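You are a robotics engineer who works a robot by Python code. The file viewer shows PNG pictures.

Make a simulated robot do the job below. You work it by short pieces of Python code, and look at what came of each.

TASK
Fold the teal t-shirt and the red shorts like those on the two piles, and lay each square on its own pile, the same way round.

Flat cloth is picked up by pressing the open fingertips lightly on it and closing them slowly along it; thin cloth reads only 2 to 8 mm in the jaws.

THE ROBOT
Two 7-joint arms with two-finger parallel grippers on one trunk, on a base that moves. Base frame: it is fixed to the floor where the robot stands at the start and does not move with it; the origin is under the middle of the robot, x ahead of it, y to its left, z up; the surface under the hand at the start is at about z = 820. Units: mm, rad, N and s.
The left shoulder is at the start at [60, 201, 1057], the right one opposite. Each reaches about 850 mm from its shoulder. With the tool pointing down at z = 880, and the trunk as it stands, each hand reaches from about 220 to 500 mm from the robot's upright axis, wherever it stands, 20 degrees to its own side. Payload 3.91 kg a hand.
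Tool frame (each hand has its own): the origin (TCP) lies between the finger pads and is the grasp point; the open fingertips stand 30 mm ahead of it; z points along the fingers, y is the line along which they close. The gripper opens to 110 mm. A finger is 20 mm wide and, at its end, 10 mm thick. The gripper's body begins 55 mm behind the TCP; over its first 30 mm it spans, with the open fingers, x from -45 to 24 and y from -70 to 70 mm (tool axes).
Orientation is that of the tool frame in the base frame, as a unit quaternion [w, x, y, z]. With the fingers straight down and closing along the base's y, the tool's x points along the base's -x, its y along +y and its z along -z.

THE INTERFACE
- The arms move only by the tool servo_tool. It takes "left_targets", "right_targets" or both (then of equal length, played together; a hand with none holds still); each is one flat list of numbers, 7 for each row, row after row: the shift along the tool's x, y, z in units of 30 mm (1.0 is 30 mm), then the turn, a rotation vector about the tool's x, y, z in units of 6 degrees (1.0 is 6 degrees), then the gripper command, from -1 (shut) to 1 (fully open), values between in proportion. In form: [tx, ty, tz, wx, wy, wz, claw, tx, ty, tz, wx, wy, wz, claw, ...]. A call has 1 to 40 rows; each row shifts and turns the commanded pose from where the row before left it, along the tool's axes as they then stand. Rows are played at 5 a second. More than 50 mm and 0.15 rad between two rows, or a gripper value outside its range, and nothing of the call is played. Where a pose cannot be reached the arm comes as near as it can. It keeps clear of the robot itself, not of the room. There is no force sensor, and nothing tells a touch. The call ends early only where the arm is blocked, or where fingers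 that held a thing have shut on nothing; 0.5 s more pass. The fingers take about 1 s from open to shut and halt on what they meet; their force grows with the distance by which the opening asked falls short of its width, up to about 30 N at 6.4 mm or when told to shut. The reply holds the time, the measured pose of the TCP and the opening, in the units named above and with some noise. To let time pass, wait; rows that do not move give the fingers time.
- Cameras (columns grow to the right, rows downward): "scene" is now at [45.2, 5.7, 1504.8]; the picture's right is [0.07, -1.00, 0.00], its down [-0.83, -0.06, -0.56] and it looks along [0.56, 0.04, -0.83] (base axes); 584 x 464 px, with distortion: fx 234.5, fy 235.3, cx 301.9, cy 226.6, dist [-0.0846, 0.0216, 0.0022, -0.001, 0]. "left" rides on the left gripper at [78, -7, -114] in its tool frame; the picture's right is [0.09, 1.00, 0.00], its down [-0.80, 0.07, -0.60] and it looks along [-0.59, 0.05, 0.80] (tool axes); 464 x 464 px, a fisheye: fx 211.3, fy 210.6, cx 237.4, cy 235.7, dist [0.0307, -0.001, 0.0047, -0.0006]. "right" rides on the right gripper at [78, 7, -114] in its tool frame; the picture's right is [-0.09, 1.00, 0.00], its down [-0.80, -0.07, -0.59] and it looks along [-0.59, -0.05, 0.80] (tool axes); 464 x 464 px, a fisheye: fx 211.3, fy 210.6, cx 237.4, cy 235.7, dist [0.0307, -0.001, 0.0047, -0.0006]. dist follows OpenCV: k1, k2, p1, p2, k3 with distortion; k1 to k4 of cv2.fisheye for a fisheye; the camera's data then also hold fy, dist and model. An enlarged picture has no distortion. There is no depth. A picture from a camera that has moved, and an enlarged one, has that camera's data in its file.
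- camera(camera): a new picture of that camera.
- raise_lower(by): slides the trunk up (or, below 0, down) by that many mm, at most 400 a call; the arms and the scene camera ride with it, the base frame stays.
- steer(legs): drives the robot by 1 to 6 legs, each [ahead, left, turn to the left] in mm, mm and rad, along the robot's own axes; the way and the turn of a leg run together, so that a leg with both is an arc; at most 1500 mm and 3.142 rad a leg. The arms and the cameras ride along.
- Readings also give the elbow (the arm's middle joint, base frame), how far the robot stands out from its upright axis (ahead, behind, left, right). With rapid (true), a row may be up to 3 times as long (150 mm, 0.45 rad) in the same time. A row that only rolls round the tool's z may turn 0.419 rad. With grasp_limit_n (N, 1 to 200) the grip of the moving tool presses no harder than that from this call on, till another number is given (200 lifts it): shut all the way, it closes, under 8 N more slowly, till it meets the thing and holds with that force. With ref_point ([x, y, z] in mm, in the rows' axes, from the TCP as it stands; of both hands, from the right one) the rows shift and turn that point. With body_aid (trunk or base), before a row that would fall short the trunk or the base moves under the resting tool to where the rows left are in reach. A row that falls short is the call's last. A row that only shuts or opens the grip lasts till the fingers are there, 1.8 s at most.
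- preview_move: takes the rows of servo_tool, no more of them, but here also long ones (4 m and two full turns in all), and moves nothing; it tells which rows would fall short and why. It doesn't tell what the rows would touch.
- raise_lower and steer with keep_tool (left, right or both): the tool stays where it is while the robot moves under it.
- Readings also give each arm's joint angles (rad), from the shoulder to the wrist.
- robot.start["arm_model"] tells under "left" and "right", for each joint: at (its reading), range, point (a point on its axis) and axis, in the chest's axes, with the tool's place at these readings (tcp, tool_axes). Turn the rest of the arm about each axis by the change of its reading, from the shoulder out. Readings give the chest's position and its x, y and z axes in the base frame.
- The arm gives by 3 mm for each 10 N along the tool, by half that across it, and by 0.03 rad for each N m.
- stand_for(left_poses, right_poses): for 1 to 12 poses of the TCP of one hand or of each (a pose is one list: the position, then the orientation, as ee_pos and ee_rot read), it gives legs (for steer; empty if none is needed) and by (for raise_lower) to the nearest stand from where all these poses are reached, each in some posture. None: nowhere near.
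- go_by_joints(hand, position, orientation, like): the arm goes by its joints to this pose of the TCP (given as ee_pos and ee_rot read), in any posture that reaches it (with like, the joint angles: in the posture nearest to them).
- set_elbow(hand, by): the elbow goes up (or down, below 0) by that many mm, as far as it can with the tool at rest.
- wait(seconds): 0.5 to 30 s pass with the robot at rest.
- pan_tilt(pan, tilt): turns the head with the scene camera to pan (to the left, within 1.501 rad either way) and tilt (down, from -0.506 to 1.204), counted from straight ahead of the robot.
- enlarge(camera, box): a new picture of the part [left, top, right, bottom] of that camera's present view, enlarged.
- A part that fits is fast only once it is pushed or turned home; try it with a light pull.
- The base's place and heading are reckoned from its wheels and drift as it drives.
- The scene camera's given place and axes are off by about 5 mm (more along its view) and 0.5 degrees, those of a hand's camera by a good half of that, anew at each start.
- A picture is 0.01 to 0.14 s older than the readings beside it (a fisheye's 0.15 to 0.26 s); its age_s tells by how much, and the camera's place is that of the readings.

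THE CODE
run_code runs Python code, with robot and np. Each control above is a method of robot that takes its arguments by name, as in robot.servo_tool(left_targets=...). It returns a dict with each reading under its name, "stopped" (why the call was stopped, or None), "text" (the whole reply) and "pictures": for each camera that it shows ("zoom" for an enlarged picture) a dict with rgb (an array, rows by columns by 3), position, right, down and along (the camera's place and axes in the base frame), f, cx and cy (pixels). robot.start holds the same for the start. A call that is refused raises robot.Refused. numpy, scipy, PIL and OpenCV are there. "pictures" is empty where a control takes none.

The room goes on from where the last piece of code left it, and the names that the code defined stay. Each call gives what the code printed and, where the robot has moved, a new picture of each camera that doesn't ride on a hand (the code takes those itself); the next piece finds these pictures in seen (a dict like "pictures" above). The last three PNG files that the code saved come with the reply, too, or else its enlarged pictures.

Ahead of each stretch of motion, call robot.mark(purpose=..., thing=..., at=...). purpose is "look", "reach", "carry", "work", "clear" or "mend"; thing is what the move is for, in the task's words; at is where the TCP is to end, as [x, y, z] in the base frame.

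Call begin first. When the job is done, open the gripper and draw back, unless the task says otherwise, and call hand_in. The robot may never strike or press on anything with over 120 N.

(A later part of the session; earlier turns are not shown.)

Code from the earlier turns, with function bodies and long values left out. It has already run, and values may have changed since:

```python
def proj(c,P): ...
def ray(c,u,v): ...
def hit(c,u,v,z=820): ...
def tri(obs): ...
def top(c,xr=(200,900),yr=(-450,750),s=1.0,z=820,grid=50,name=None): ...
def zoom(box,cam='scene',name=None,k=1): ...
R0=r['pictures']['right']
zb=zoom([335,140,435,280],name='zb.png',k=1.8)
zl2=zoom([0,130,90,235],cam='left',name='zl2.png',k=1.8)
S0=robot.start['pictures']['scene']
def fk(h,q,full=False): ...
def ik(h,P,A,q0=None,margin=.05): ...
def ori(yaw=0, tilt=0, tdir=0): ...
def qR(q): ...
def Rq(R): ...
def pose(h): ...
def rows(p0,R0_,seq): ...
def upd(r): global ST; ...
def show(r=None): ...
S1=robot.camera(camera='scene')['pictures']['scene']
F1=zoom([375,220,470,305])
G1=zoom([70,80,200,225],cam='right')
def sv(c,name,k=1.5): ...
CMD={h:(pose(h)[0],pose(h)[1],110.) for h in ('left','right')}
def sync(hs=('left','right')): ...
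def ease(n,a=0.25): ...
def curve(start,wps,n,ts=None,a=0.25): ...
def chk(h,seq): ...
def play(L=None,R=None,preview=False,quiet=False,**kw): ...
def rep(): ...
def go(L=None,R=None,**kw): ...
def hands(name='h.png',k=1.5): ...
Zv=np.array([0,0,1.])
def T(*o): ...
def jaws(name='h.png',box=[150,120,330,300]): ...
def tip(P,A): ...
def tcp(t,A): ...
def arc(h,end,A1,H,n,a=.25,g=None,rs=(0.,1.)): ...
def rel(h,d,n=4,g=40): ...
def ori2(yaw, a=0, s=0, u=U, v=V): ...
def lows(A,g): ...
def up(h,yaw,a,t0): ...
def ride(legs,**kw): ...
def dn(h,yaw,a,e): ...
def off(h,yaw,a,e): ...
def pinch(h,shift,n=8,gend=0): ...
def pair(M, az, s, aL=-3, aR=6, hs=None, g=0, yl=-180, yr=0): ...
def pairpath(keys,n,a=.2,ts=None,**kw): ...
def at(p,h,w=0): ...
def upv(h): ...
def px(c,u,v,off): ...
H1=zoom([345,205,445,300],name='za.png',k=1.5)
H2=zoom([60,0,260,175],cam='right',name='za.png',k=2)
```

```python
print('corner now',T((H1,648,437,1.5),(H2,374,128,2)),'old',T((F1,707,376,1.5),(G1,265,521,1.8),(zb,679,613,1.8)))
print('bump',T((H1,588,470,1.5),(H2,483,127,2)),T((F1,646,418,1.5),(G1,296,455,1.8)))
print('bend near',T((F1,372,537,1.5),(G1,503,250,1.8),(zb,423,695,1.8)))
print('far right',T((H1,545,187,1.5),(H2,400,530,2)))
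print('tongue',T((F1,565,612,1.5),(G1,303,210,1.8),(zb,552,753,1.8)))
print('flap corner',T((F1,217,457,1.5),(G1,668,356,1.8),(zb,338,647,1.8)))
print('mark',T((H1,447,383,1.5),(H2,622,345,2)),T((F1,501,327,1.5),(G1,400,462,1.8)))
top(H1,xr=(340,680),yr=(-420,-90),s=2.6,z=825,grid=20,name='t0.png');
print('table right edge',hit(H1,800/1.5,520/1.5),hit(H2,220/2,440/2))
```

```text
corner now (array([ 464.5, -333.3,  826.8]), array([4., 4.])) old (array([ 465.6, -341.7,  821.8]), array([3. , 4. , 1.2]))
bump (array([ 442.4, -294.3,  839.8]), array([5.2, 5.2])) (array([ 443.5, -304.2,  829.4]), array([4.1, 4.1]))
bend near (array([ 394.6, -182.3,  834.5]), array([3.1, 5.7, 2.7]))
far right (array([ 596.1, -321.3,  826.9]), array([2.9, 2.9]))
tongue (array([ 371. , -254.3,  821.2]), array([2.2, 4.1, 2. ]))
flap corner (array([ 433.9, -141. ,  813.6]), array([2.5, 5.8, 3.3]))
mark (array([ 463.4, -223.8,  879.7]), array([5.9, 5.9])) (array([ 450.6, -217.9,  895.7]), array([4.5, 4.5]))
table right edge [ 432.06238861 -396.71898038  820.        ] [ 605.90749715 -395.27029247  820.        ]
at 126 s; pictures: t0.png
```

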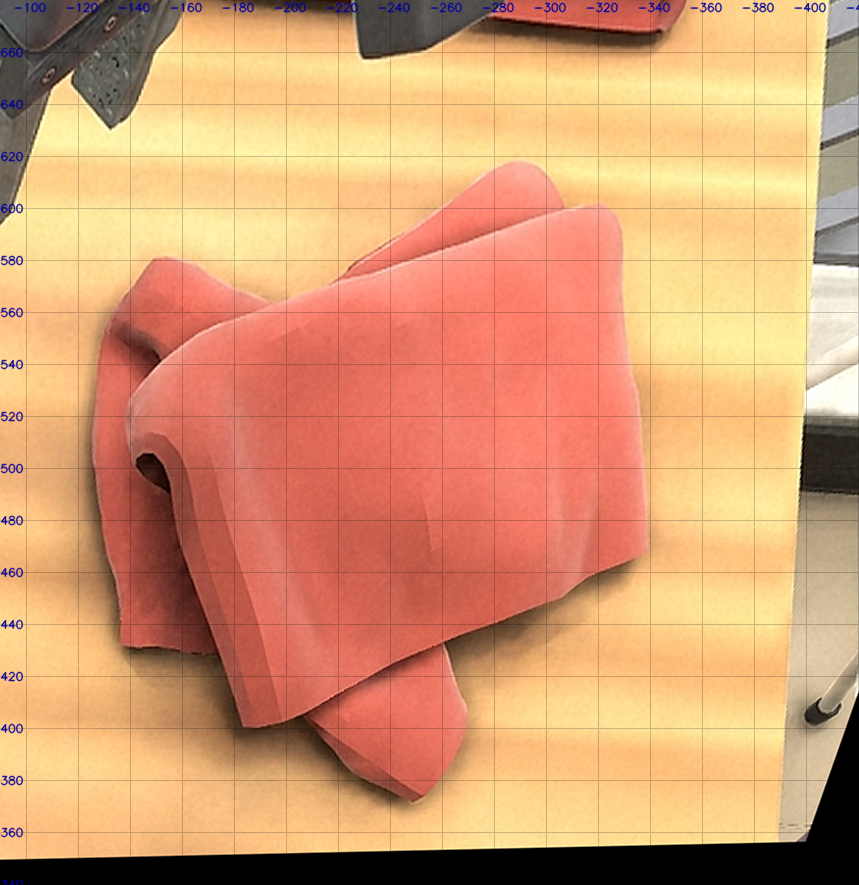

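```python
robot.mark(purpose='reach',thing='red shorts',at=[479,-325,853])
ride([[-2,100,0]])
X=np.array([1.,0,0]);Y=np.array([0,1.,0])
AR0=ori2(3,0,3,X,Y)
Rs=curve(CMD['right'],[(tcp([500,-170,960],ori(20)),ori(20),34),(tcp([480,-310,920],AR0),AR0,32),(tcp([479,-325,865],AR0),AR0,32)],16)
go(None,Rs);show()
a=zoom([130,110,350,300],cam='right',name='za.png',k=1.8)
top(a,xr=(400,560),yr=(-400,-240),s=4,z=823,grid=20,name='t0.png');
```

```text
base [ 1.016e+02  4.310e+01 -5.300e-02] -> [104.9, 149.2, -0.055] None
t 127.7 stopped None chest z 1056.6
  left [581.9 345.9 991. ] err [ 0.1 -0.8  1.5] rot [ 0.1 -0.1 -0.2] w 38.8 q [0.532, 0.562, 0.84, 1.712, -0.801, 1.253, -0.754]
  right [533.1  31.4 988.6] err [-1.4 -0.9 -1.9] rot [ 0.8  0.2 -0.4] w 38.9 q [0.052, 0.562, 0.569, 1.782, -0.66, 1.14, 0.077]
right 16 (np.float64(36.5), 0.063)
every row is in reach
t 132.1 stopped None chest z 1056.8
  left [582.  344.5 991.3] err [ 0.2 -2.2  1.8] rot [ 0.1 -0.1 -0.2] w 38.8 q [0.532, 0.564, 0.838, 1.712, -0.801, 1.253, -0.754]
  right [ 475.5 -326.1  887.7] err [-3.5  0.5 -7.3] rot [ 0.8  0.3 -0.1] w 33.0 q [0.806, 0.478, 0.25, 1.705, -0.469, 0.869, -0.407]
t 132.1 stopped None base [105.0, 149.2, -0.055] chest [107.9, 147.7, 1056.8]
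left [582.0, 344.5, 991.3] [0.0, 0.642, 0.767, 0.001] w 38.8 q [0.532, 0.564, 0.838, 1.712, -0.801, 1.253, -0.754] el [342.0, 522.0, 1294.0]
right [475.5, -326.1, 887.7] [-0.002, -0.025, 0.999, 0.033] w 33.0 q [0.806, 0.478, 0.25, 1.705, -0.469, 0.869, -0.407] el [252.0, -270.0, 1301.0]
at 132 s; pictures: scene, za.png, t0.png
```

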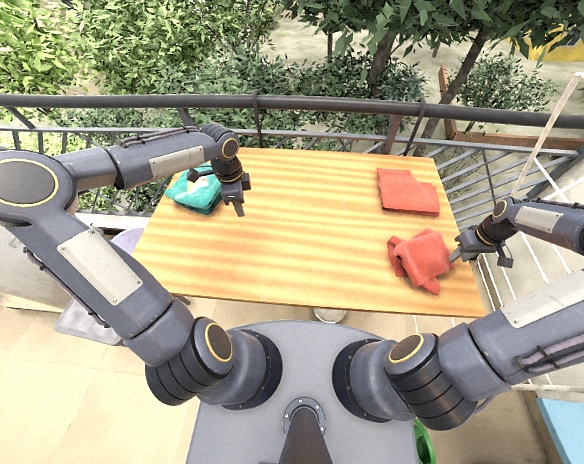

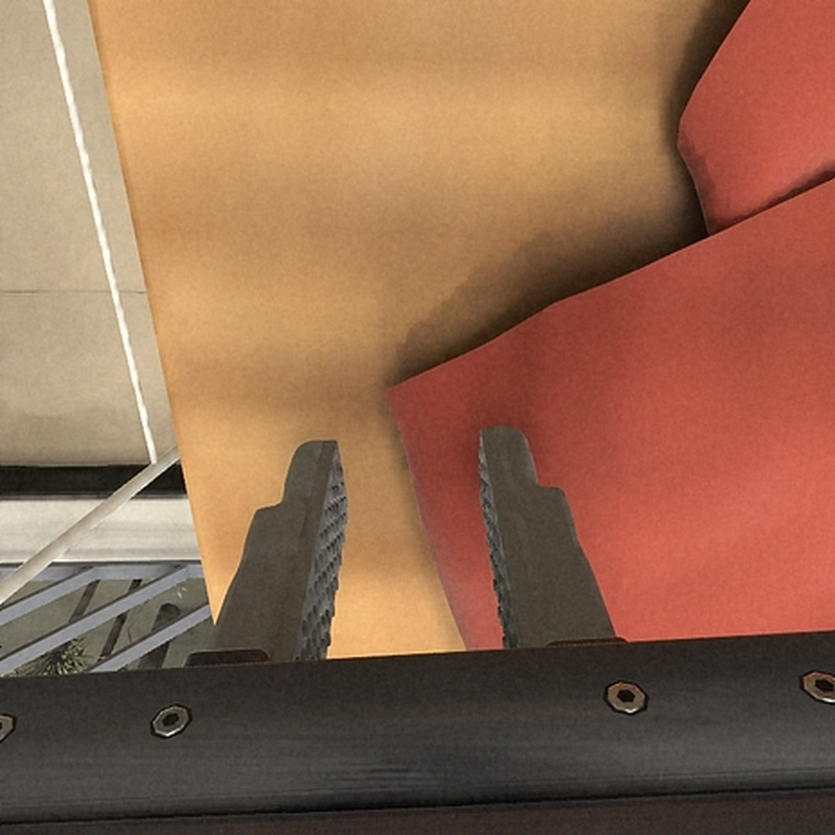

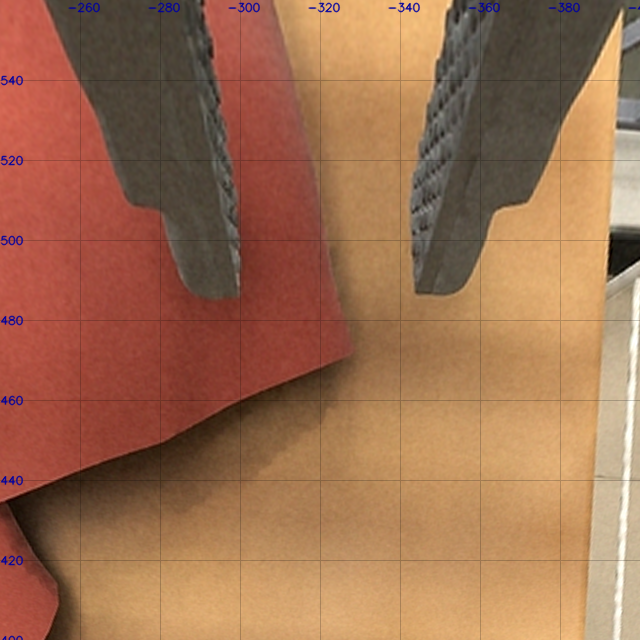

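```python
BIAS=np.array([-.9,-.3,.5])
def sync(hs=('left','right')):
    for h in hs: CMD[h]=(pose(h)[0]-BIAS,pose(h)[1],CMD[h][2])
sync()
def uv(az): 
    u=np.array([np.cos(np.radians(az)),np.sin(np.radians(az)),0]);return u,np.cross(Zv,u)
u_,v_=uv(12);AR0=ori2(12,0,3.5,u_,v_)
tR=np.array([483.5,-314.5,820.5])
robot.mark(purpose='reach',thing='red shorts',at=tcp(tR,AR0).tolist())
go(None,curve(CMD['right'],[(tcp(tR+[0,0,18],AR0),AR0,32),(tcp(tR,AR0),AR0,32)],6,a=.5))
a=zoom([150,120,330,300],cam='right')
robot.mark(purpose='work',thing='red shorts',at=(CMD['right'][0]+13*v_).tolist())
e=pose('right')[0][2]-CMD['right'][0][2]
play(None,pinch('right',13*v_+Zv*(0.3 if e>1.2 else -.7),n=7))
b=zoom([150,120,330,300],cam='right');sv(np.hstack([a['rgb'],b['rgb']]),'h.png',1.5)
```

```text
right 6 (np.float64(9.8), 0.073)
every row is in reach
t 133.5 stopped None chest z 1057.0
  left [581.8 344.8 991.4] err [-1.1  0.   0.6] rot [0. 0. 0.] w 38.8 q [0.532, 0.564, 0.838, 1.712, -0.801, 1.253, -0.754]
  right [ 483.2 -316.6  852.6] err [-0.7 -0.3  2.2] rot [ 0.2 -0.1 -0.4] w 33.2 q [0.792, 0.565, 0.246, 1.71, -0.538, 0.798, -0.482]
t 135.5 stopped None chest z 1056.8
  left [581.9 344.7 991.3] err [-1.  -0.1  0.5] rot [0. 0. 0.] w 38.8 q [0.532, 0.564, 0.838, 1.712, -0.801, 1.253, -0.754]
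  right [ 481.3 -304.6  853.1] err [ 0.1 -1.   2.4] rot [ 0.2 -0.2 -0.4] w 3.1 q [0.773, 0.552, 0.243, 1.749, -0.543, 0.778, -0.452]
at 136 s; pictures: scene, h.png
```

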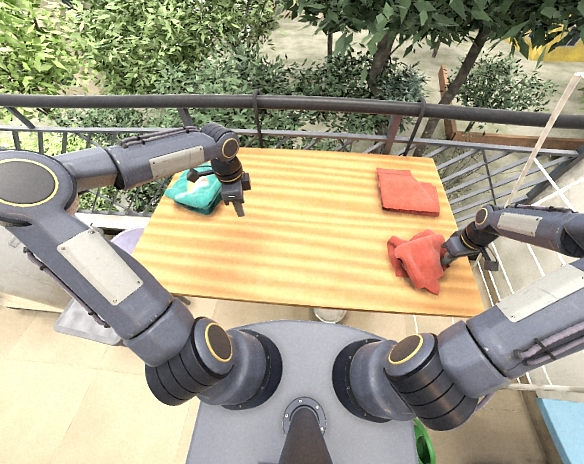

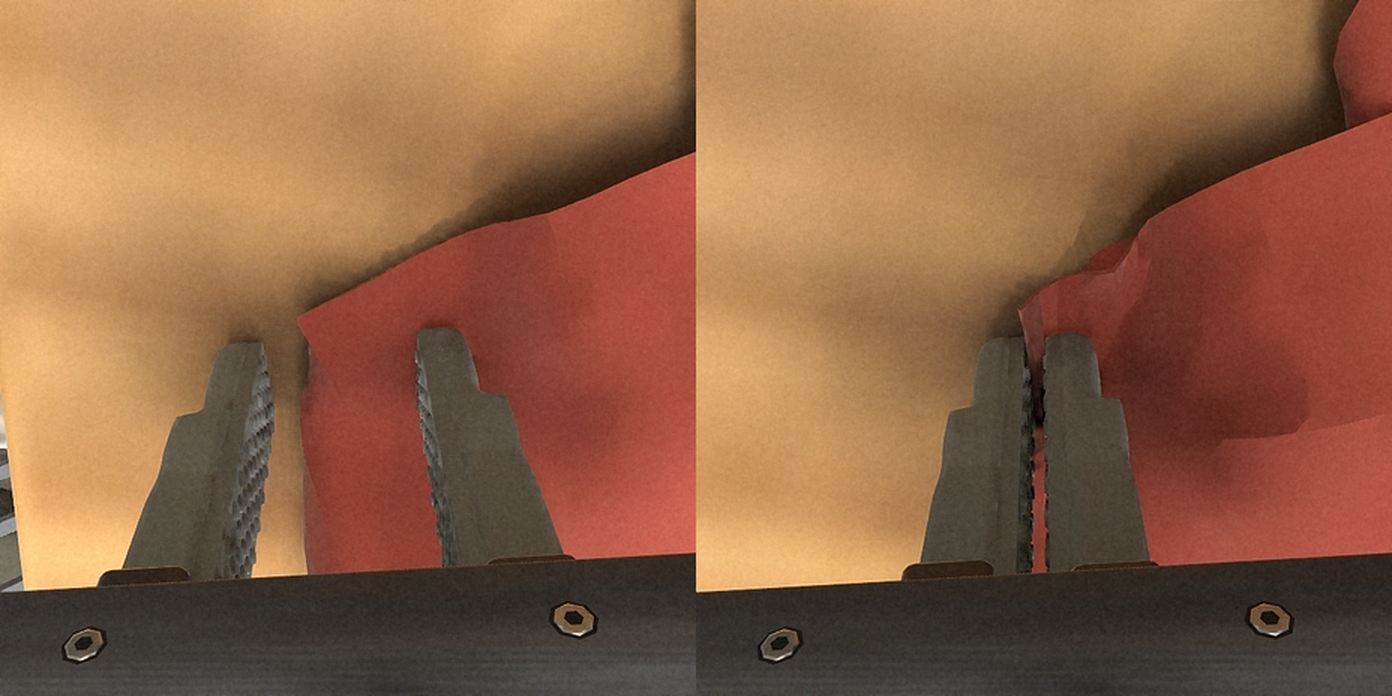

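```python
def o3(az,a=0,s=0,flip=0):
    u,v=uv(az);return ori2(az+flip,a,s,u,v)
def wp(t,A,g=0): return (tcp(t,A),A,g)
robot.mark(purpose='work',thing='red shorts',at=tcp([600,10,1345],o3(86,0,-50)).tolist())
Rs=curve(CMD['right'],[wp([483,-280,920],o3(18,0,0)),wp([505,-200,1080],o3(40,0,-15)),wp([555,-80,1240],o3(68,0,-36)),wp([600,10,1345],o3(86,0,-50))],28,a=.2)
go(None,Rs);show()
robot.wait(seconds=1.0)
zs=zoom([230,60,430,290],name='za.png',k=1.8);hands();
```

```text
right 28 (np.float64(26.3), 0.079)
every row is in reach
t 142.3 stopped None chest z 1056.7
  left [582.  345.3 991.1] err [-0.9  0.5  0.3] rot [0. 0. 0.] w 38.8 q [0.532, 0.564, 0.838, 1.71, -0.801, 1.255, -0.754]
  right [ 576.2   10.4 1365.5] err [-0.9 -1.2  1.2] rot [ 0.2 -0.1 -0.3] w 2.9 q [0.026, 0.185, 0.946, 1.297, -1.014, 1.365, -0.805]
t 142.3 stopped None base [105.0, 149.2, -0.055] chest [107.9, 148.5, 1056.7]
left [582.0, 345.3, 991.1] [0.0, 0.642, 0.767, 0.001] w 38.8 q [0.532, 0.564, 0.838, 1.71, -0.801, 1.255, -0.754] el [342.0, 522.0, 1294.0]
right [576.2, 10.4, 1365.5] [0.289, -0.616, 0.665, -0.309] w 2.9 q [0.026, 0.185, 0.946, 1.297, -1.014, 1.365, -0.805] el [212.0, -174.9, 1368.0]
at 146 s; pictures: scene, za.png, h.png
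```

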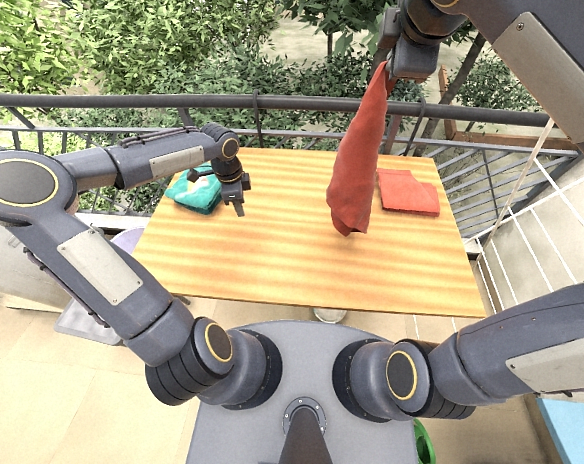

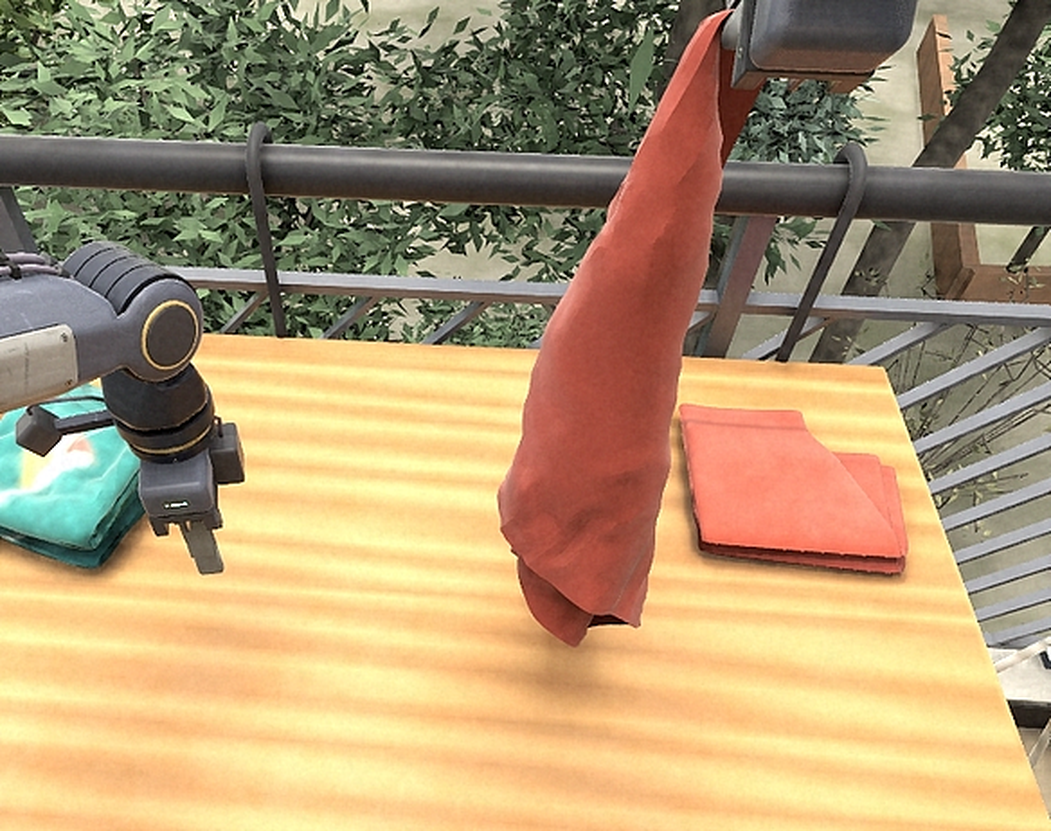

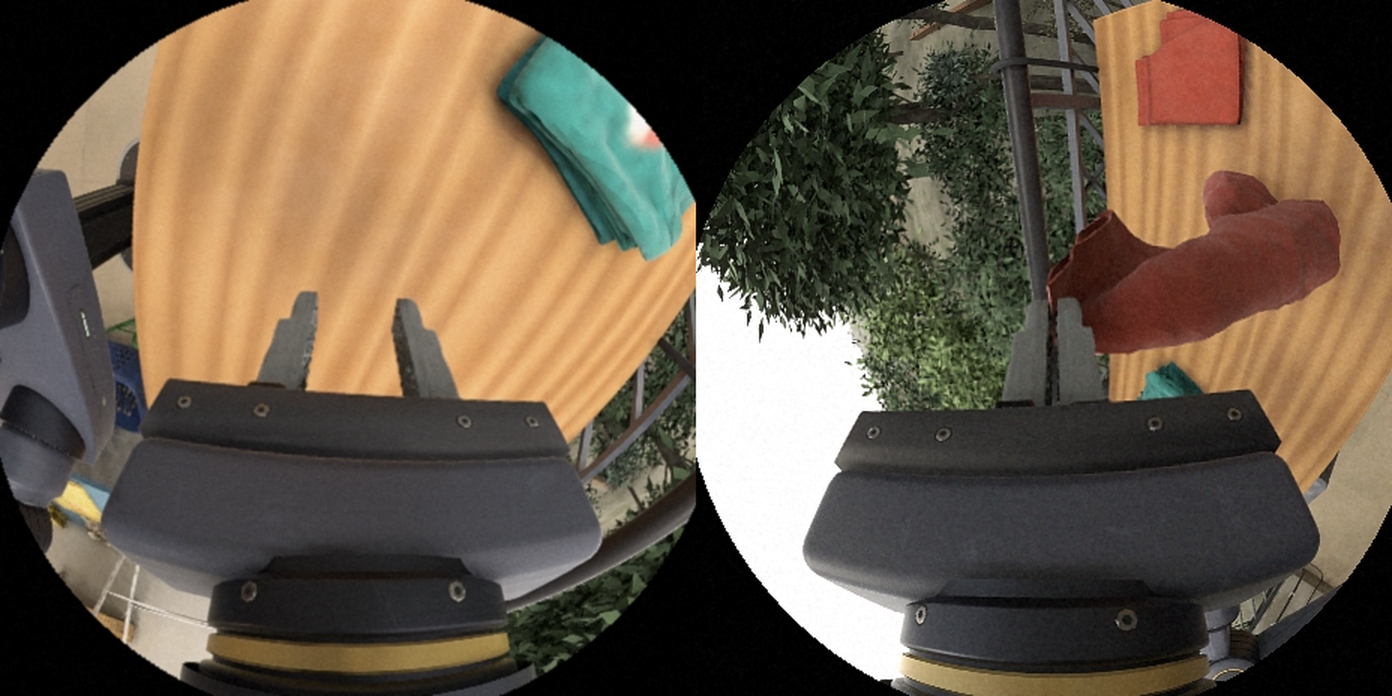

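```python
upd(robot.wait(seconds=0.5))
a=zoom([200,95,450,270],cam='right',name='za.png',k=2.2)
b=zoom([335,50,425,160],name='zb.png',k=1.6)
c=zoom([310,150,400,245],name='zc.png',k=1.6)
```

```text
at 152 s; pictures: scene, za.png, zb.png, zc.png
```

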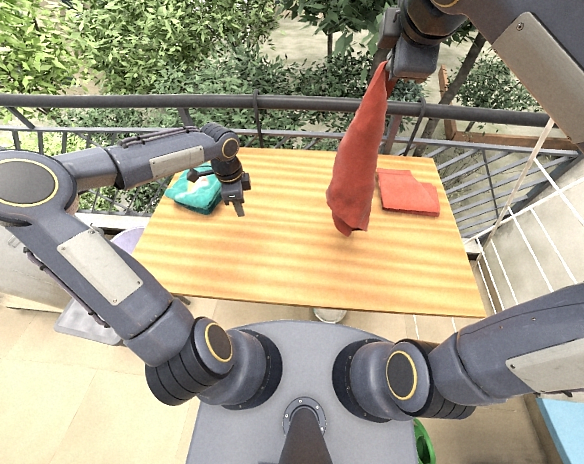

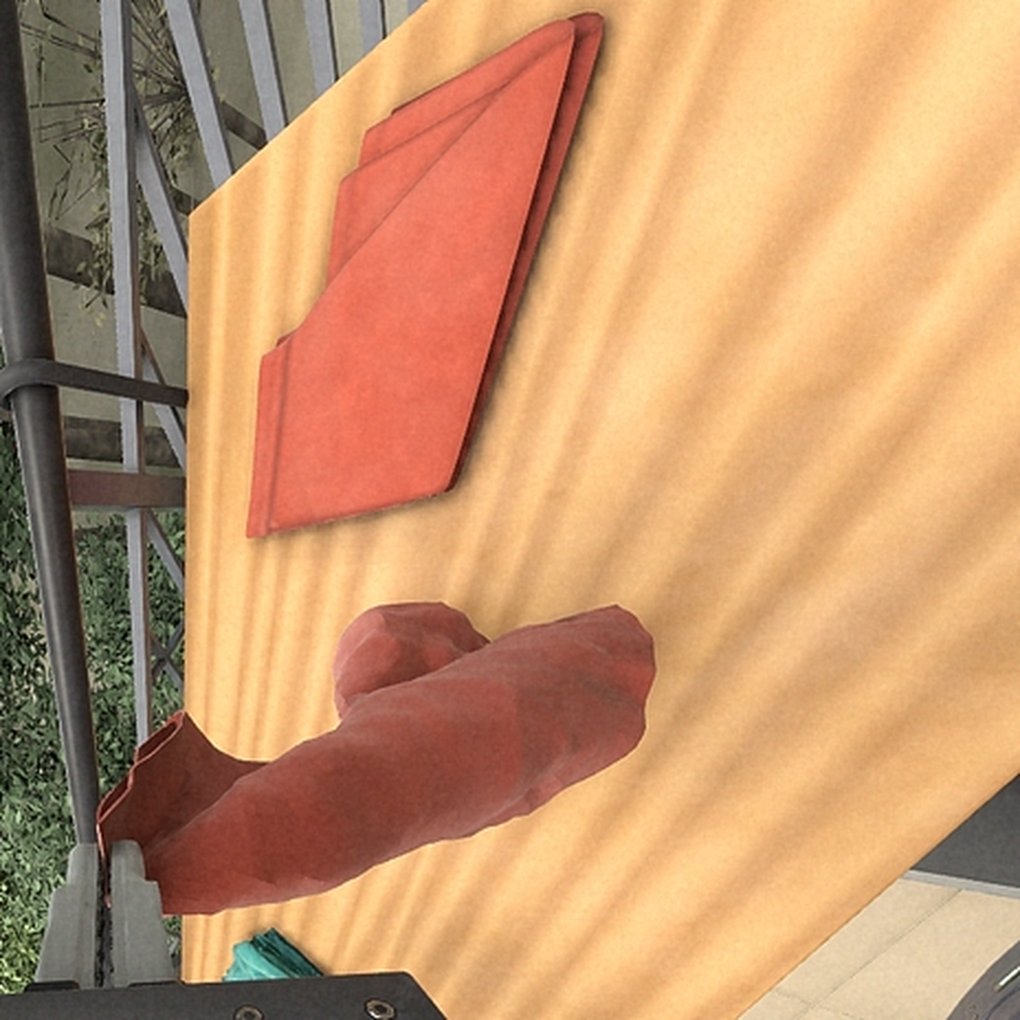

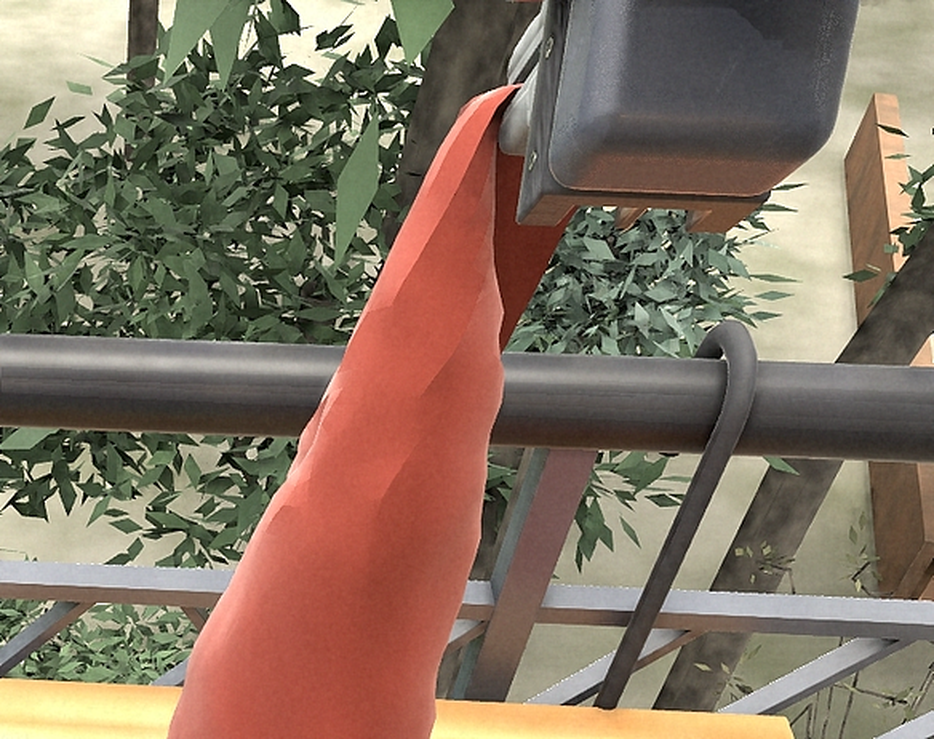

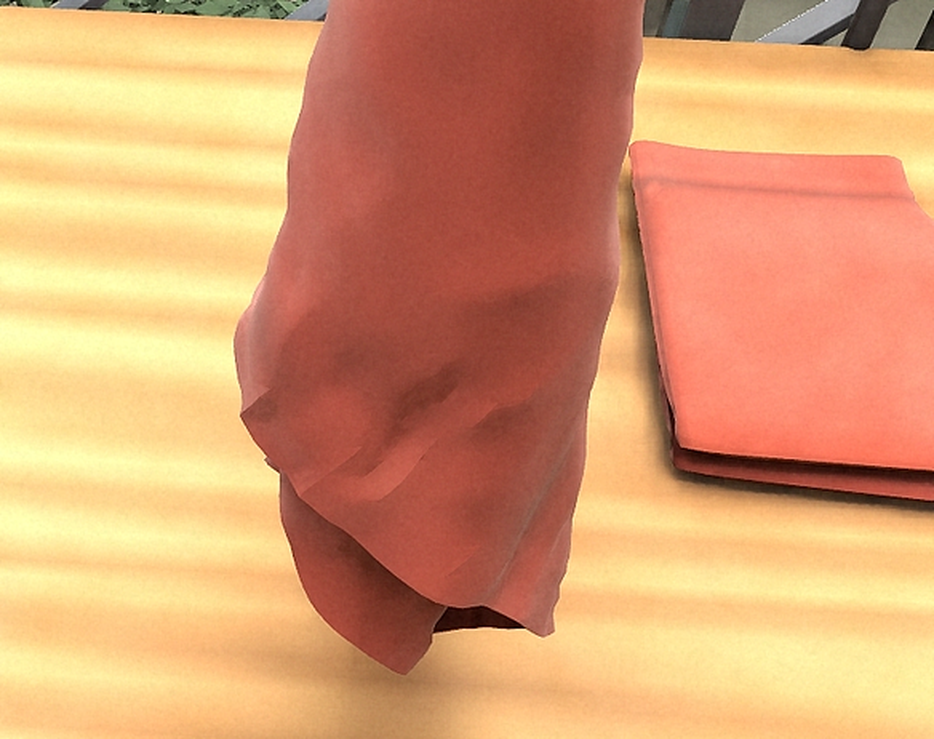

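```python
print(T((c,553,633,1.6),(a,617,606,2.2)),T((c,405,673,1.6),(a,440,603,2.2)),T((c,243,413,1.6),(a,530,812,2.2)),T((c,553,633,1.6),(a,655,660,2.2)),T((c,405,673,1.6),(a,385,605,2.2)))
d=zoom([325,105,435,205],cam='right')
im=d['rgb'].astype(float);sv(np.clip((im-30)*1.7,0,255).astype(np.uint8),'za.png',2)
e=zoom([322,175,382,242]);im=e['rgb'].astype(float);sv(np.clip((im-20)*1.35,0,255).astype(np.uint8),'zb.png',1.8)
print(a['position'])
```

```text
(array([533. , -31.4, 926.1]), array([3.2, 3.2])) (array([749.7, -44.3, 561.8]), array([15.3, 15.3])) (array([ 528.3,   87.3, 1046.3]), array([11.6, 11.6])) (array([497.3,  -8.9, 985.7]), array([7.9, 7.9])) (array([856.5, -62. , 428.9]), array([39.6, 39.6]))
[ 479.4  -60.8 1432.6]
at 152 s; pictures: za.png, zb.png
```

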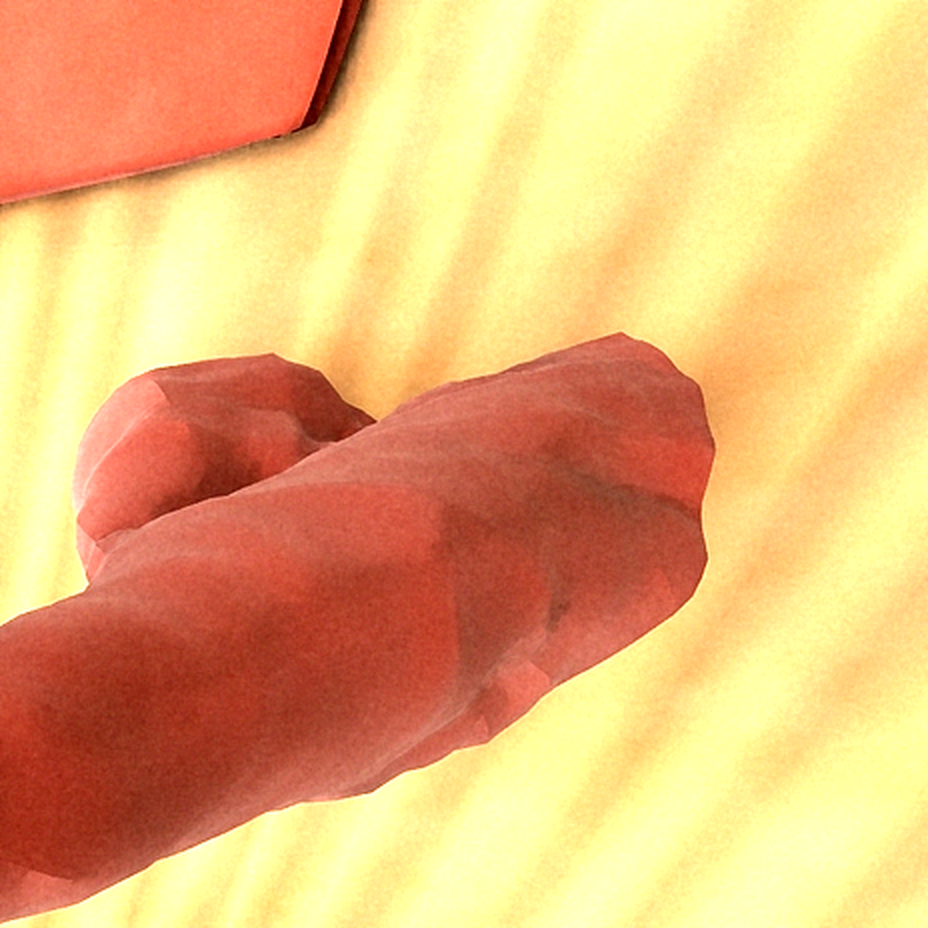

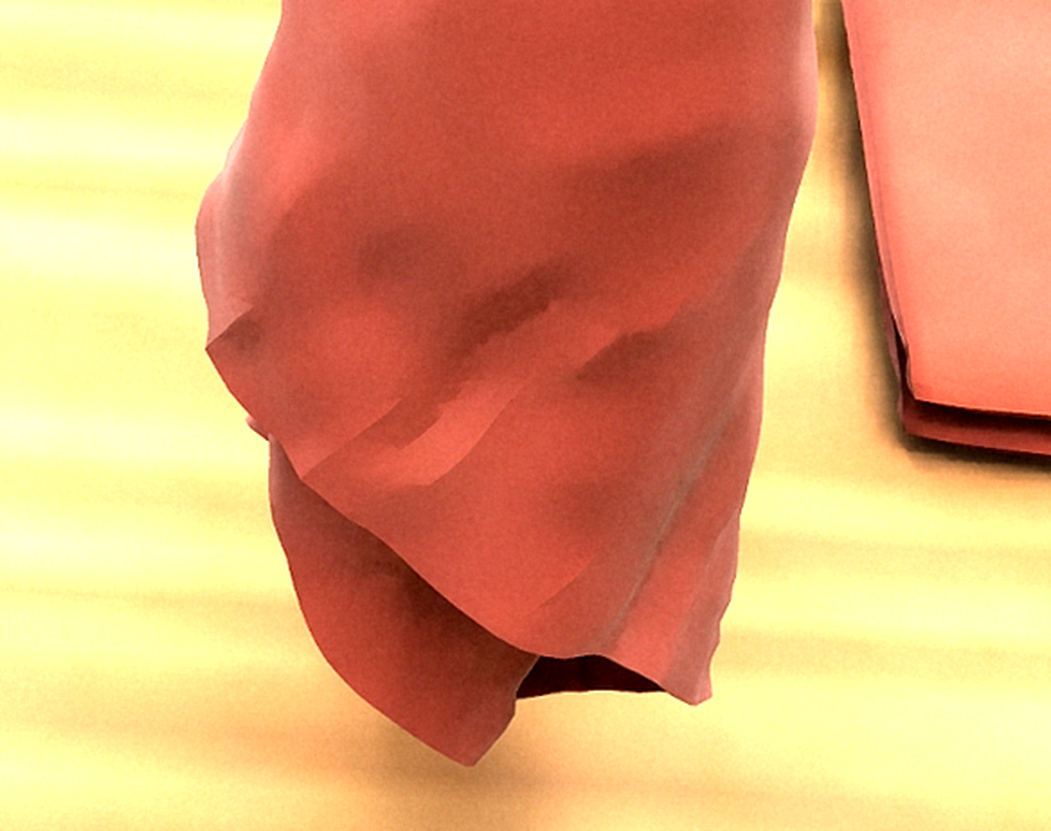

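```python
robot.mark(purpose='reach',thing='red shorts',at=[560,260,1010])
AL=ori(-90,78,-90)
go(curve(CMD['left'],[wp([560,235,1000],AL,60)],13),None);show()
a=robot.camera(camera='left')['pictures']['left'];sv(a['rgb'][::-1,::-1],'h.png',1.5)
SL=zoom([140,90,340,290],cam='left');im=SL['rgb'][::-1,::-1].astype(float);sv(np.clip(im*1.2,0,255).astype(np.uint8),'za.png',2.2)
SC=zoom([305,120,405,245],name='zb.png',k=1.8)
```

```text
left 13 (np.float64(8.0), 0.129)
every row is in reach
t 154.6 stopped None chest z 1056.0
  left [ 558.7  265.7 1006.3] err [-1.3  1.4  0.1] rot [-0.  -0.3 -0.1] w 58.7 q [1.183, 1.182, 1.365, 1.824, -0.154, 0.908, -1.527]
  right [ 576.3   11.1 1365.5] err [-0.8 -0.5  1.2] rot [ 0.2 -0.1 -0.3] w 2.9 q [0.024, 0.187, 0.946, 1.293, -1.014, 1.368, -0.806]
t 154.6 stopped None base [105.0, 149.3, -0.055] chest [107.8, 148.9, 1056.0]
left [558.7, 265.7, 1006.3] [0.446, 0.551, 0.548, -0.444] w 58.7 q [1.183, 1.182, 1.365, 1.824, -0.154, 0.908, -1.527] el [311.0, 656.0, 1078.0]
right [576.3, 11.1, 1365.5] [0.289, -0.616, 0.665, -0.309] w 2.9 q [0.024, 0.187, 0.946, 1.293, -1.014, 1.368, -0.806] el [212.0, -174.9, 1368.0]
at 155 s; pictures: scene, h.png, za.png, zb.png
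```

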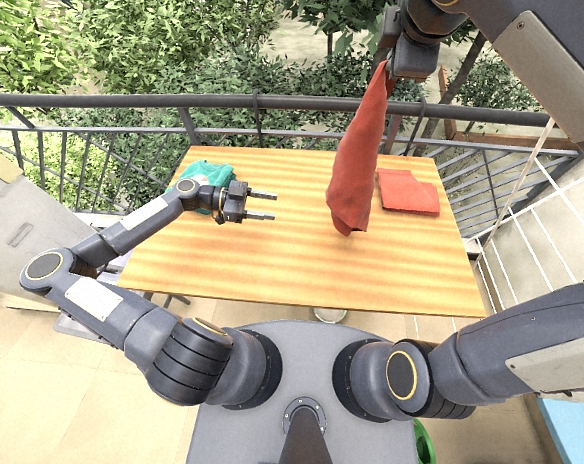

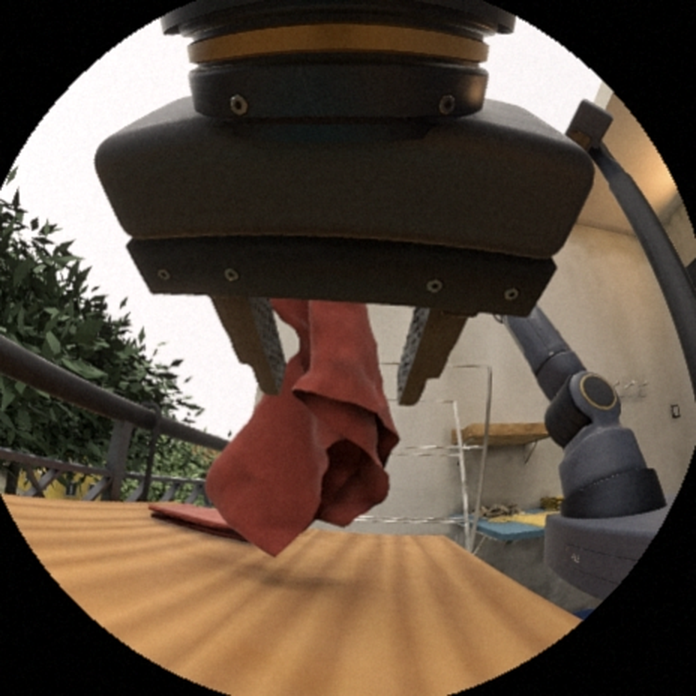

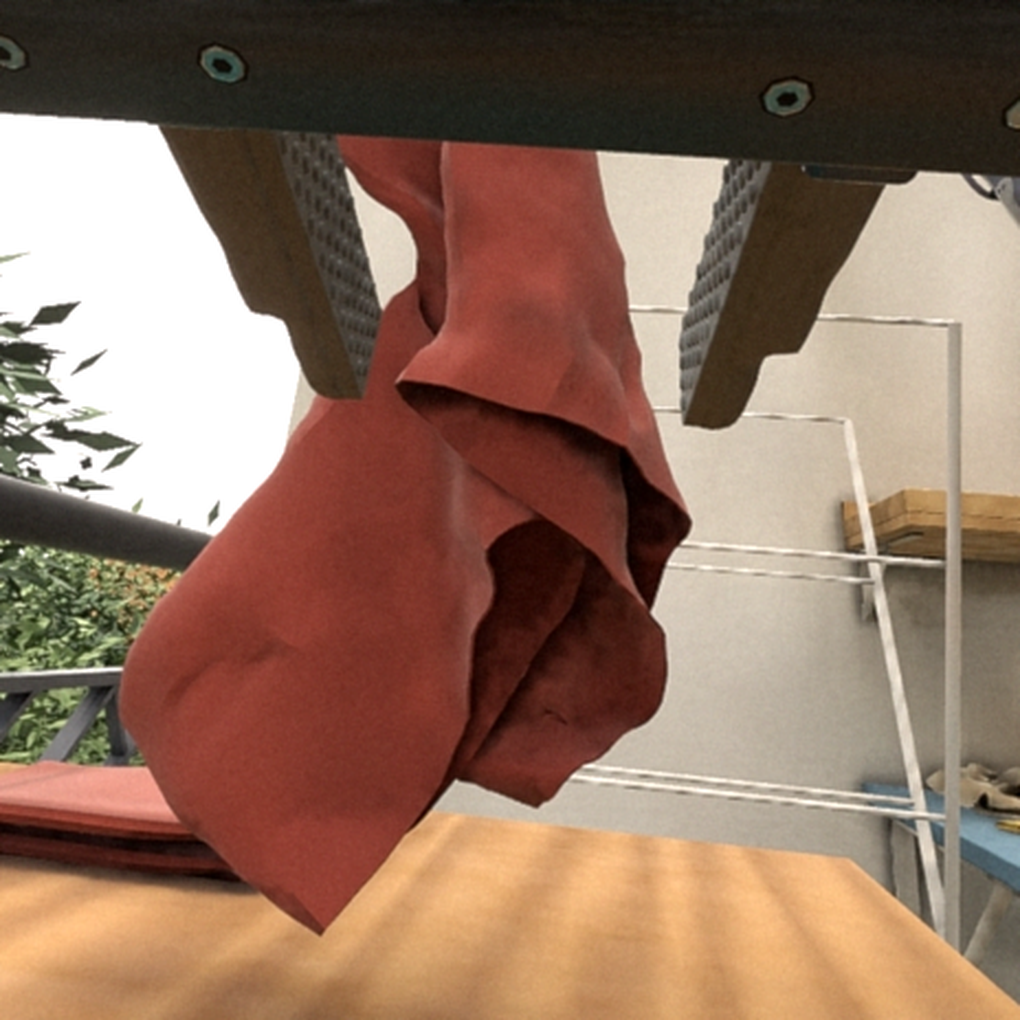

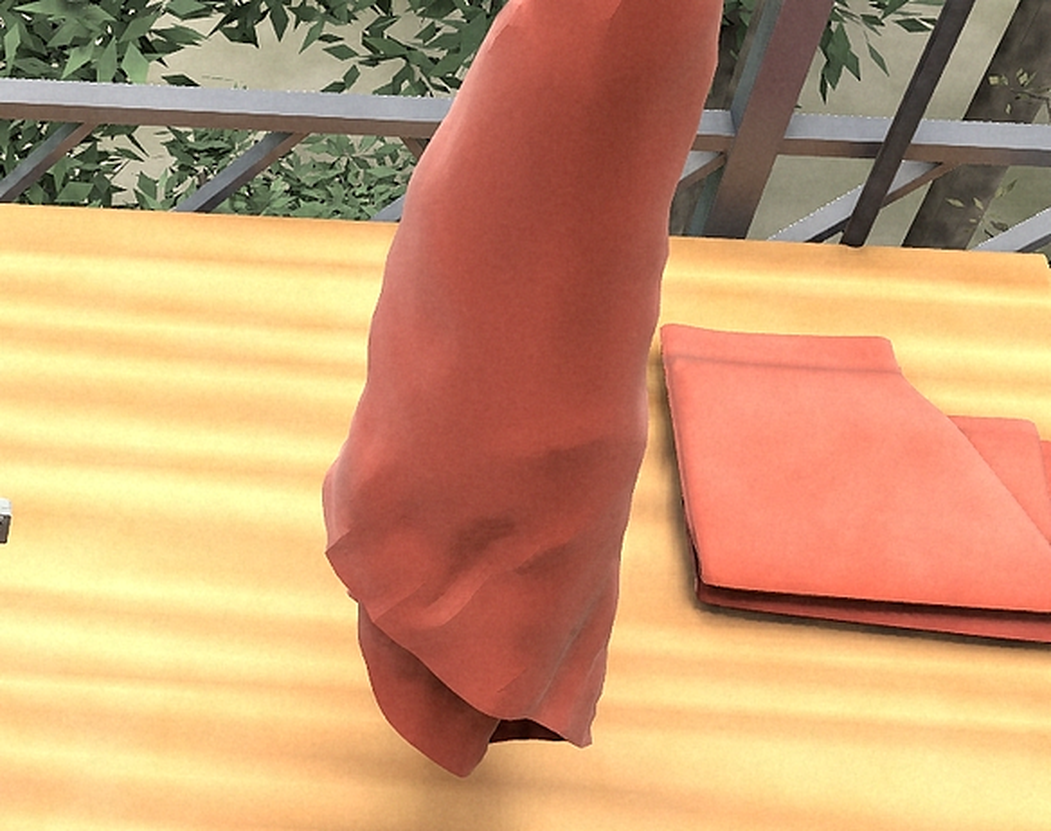

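```python
def fl(c,u,v,k): 
    h,w=c['rgb'].shape[:2];return (c,w-1-u/k,h-1-v/k,1)
print('A',T(fl(SL,397,383,2.2),(SC,327,555,1.8)))
print('rim1',T(fl(SL,560,415,2.2),(SC,372,618,1.8)),T(fl(SL,625,445,2.2),(SC,372,618,1.8)))
print('B',T(fl(SL,540,805,2.2),(SC,589,745,1.8)))
print('low',T(fl(SL,320,935,2.2),(SC,463,776,1.8)))
print('x',T(fl(SL,397,383,2.2),(SC,348,594,1.8)),T(fl(SL,397,383,2.2),(SC,323,492,1.8)))
for u,v in ((327,555),(372,618),(348,594),(323,492)):
    d=ray(SC,u/1.8,v/1.8);pts=np.array([SC['position']+d*t for t in (550,600,650,700,750)])
    q=proj(SL,pts);print((u,v),[(int((463-a)*2.2),int((463-b)*2.2)) for a,b in q],pts[2].round())
```

```text
A (array([ 590.3,  100.4, 1016.6]), array([22.7, 22.7]))
rim1 (array([ 539.9,   79.5, 1022.3]), array([12.1, 12.1])) (array([ 525.2,   78.7, 1021. ]), array([0.5, 0.5]))
B (array([549.2, -41.4, 888.9]), array([3., 3.]))
low (array([601.7,   5.5, 832.3]), array([27.7, 27.7]))
x (array([ 583.5,   94. , 1012.7]), array([32., 32.])) (array([ 601.4,   98.8, 1025.6]), array([9.5, 9.5]))
(327, 555) [(690, 264), (599, 358), (502, 460), (399, 568), (287, 684)] [ 569.   94. 1009.]
(372, 618) [(731, 314), (648, 412), (560, 516), (467, 627), (367, 744)] [547.  75. 994.]
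(348, 594) [(717, 294), (630, 391), (538, 495), (440, 606), (334, 724)] [555.  85. 999.]
(323, 492) [(646, 223), (552, 311), (451, 405), (343, 505), (229, 612)] [ 589.   97. 1026.]
at 155 s; pictures: none, as the robot has not moved
```

```python
dA=ray(*fl(SL,397,383,2.2)[:3]);print([(SL['position']+dA*t).round() for t in (280,300,320)])
robot.mark(purpose='reach',thing='red shorts',at=[608,105,1045])
AL=ori(-104,80,-104)
go(curve(CMD['left'],[wp([622,155,1042],AL,64)],8),None)
SL2=zoom([140,90,340,290],cam='left');im=SL2['rgb'][::-1,::-1].astype(float);sv(np.clip(im*1.3,0,255).astype(np.uint8),'za.png',2.2)
SC2=zoom([280,140,380,245],name='zb.png',k=1.6)
```

```text
[array([ 603.,  128., 1025.]), array([ 607.,  109., 1030.]), array([ 611.,   90., 1035.])]
left 8 (np.float64(17.3), 0.037)
every row is in reach
t 156.7 stopped None chest z 1056.0
  left [ 627.8  184.1 1046.8] err [-1.3  0.4 -0.4] rot [0.1 0.1 0.1] w 64.8 q [0.733, 1.26, 1.316, 1.389, -0.133, 1.162, -1.475]
  right [ 576.2   10.7 1365.4] err [-0.9 -0.9  1.1] rot [ 0.2 -0.1 -0.3] w 2.9 q [0.024, 0.185, 0.946, 1.293, -1.014, 1.368, -0.806]
at 157 s; pictures: scene, za.png, zb.png
```

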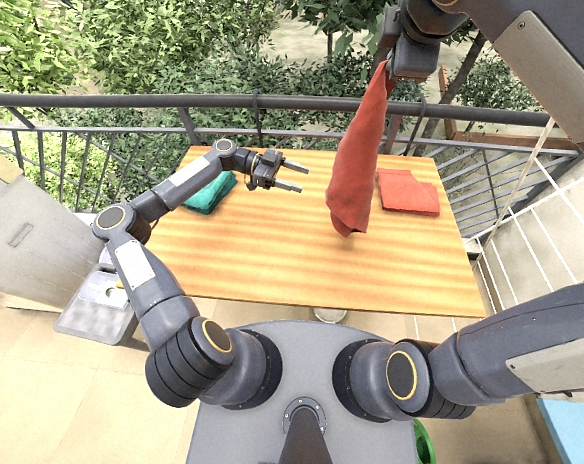

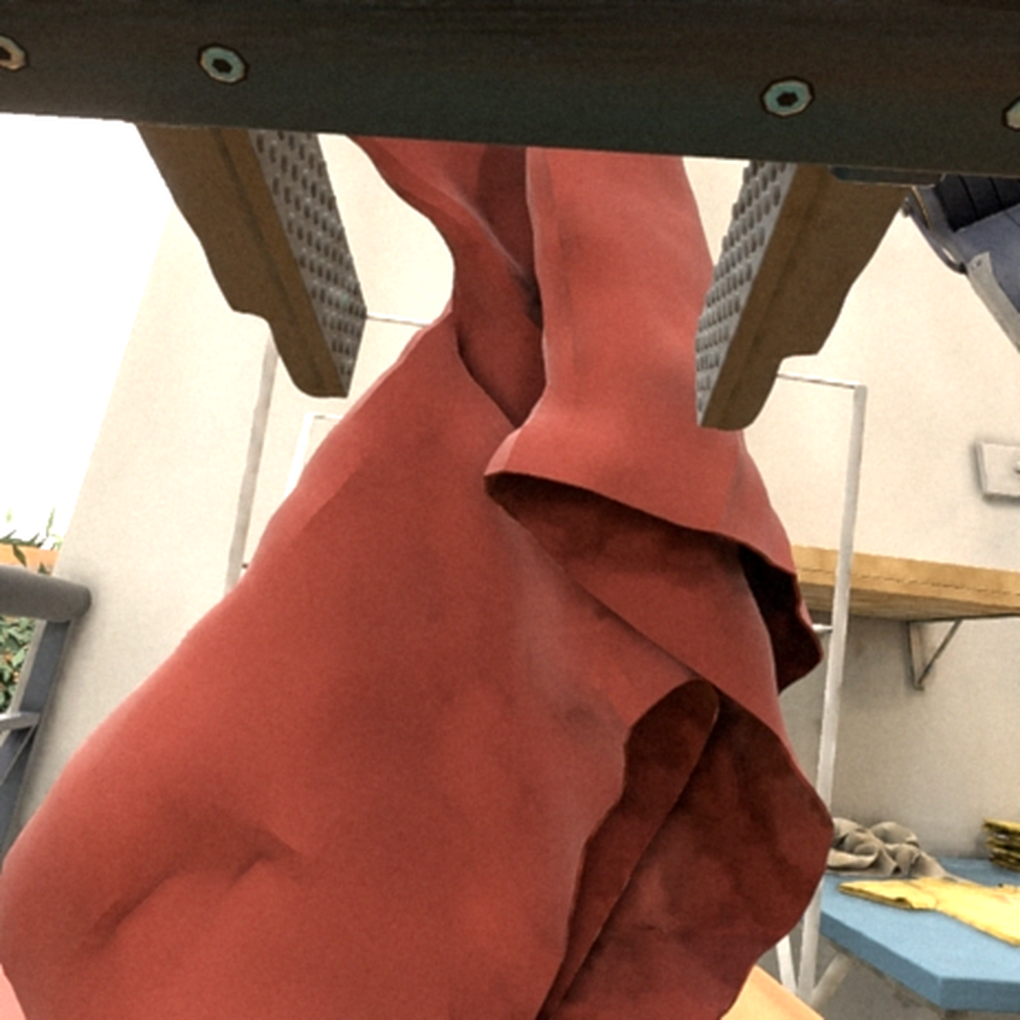

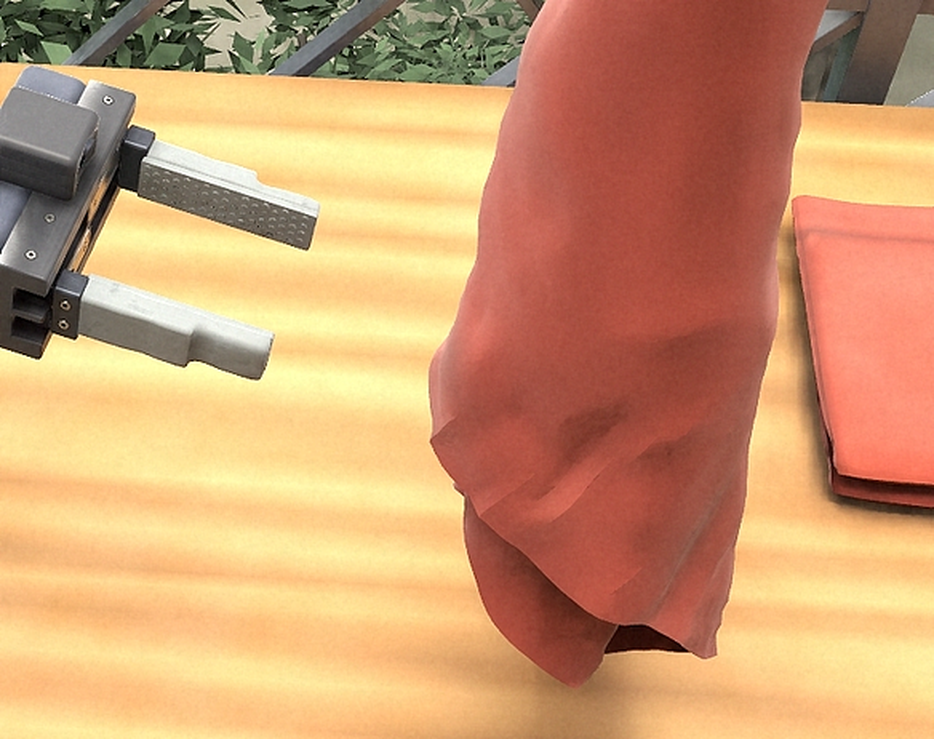

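```python
SL3=zoom([130,20,350,260],cam='left');im=SL3['rgb'][::-1,::-1].astype(float);sv(np.clip(im*1.5,0,255).astype(np.uint8),'za.png',2.2)
print('A',T(fl(SL,397,383,2.2),fl(SL2,485,477,2.2)))
print('r1',T(fl(SL,625,445,2.2),fl(SL2,737,541,2.2)),T(fl(SL,690,525,2.2),fl(SL2,822,657,2.2)))
print('r2',T(fl(SL,665,640,2.2),fl(SL2,832,822,2.2)))
print('leg',T(fl(SL,535,519,2.2),fl(SL2,700,679,2.2)))
print(tip(*pose('right')))
```

```text
A (array([ 612.6,   80.6, 1036.1]), array([1., 1.]))
r1 (array([ 521.3,   40.6, 1031.4]), array([2.4, 2.4])) (array([ 494.9,   43.8, 1000.3]), array([1.6, 1.6]))
r2 (array([506.5,  63.1, 958.5]), array([2.4, 2.4]))
leg (array([555.7,  90.6, 991. ]), array([0.7, 0.7]))
[ 599.13607466    9.05346458 1346.1327895 ]
at 157 s; pictures: za.png
```

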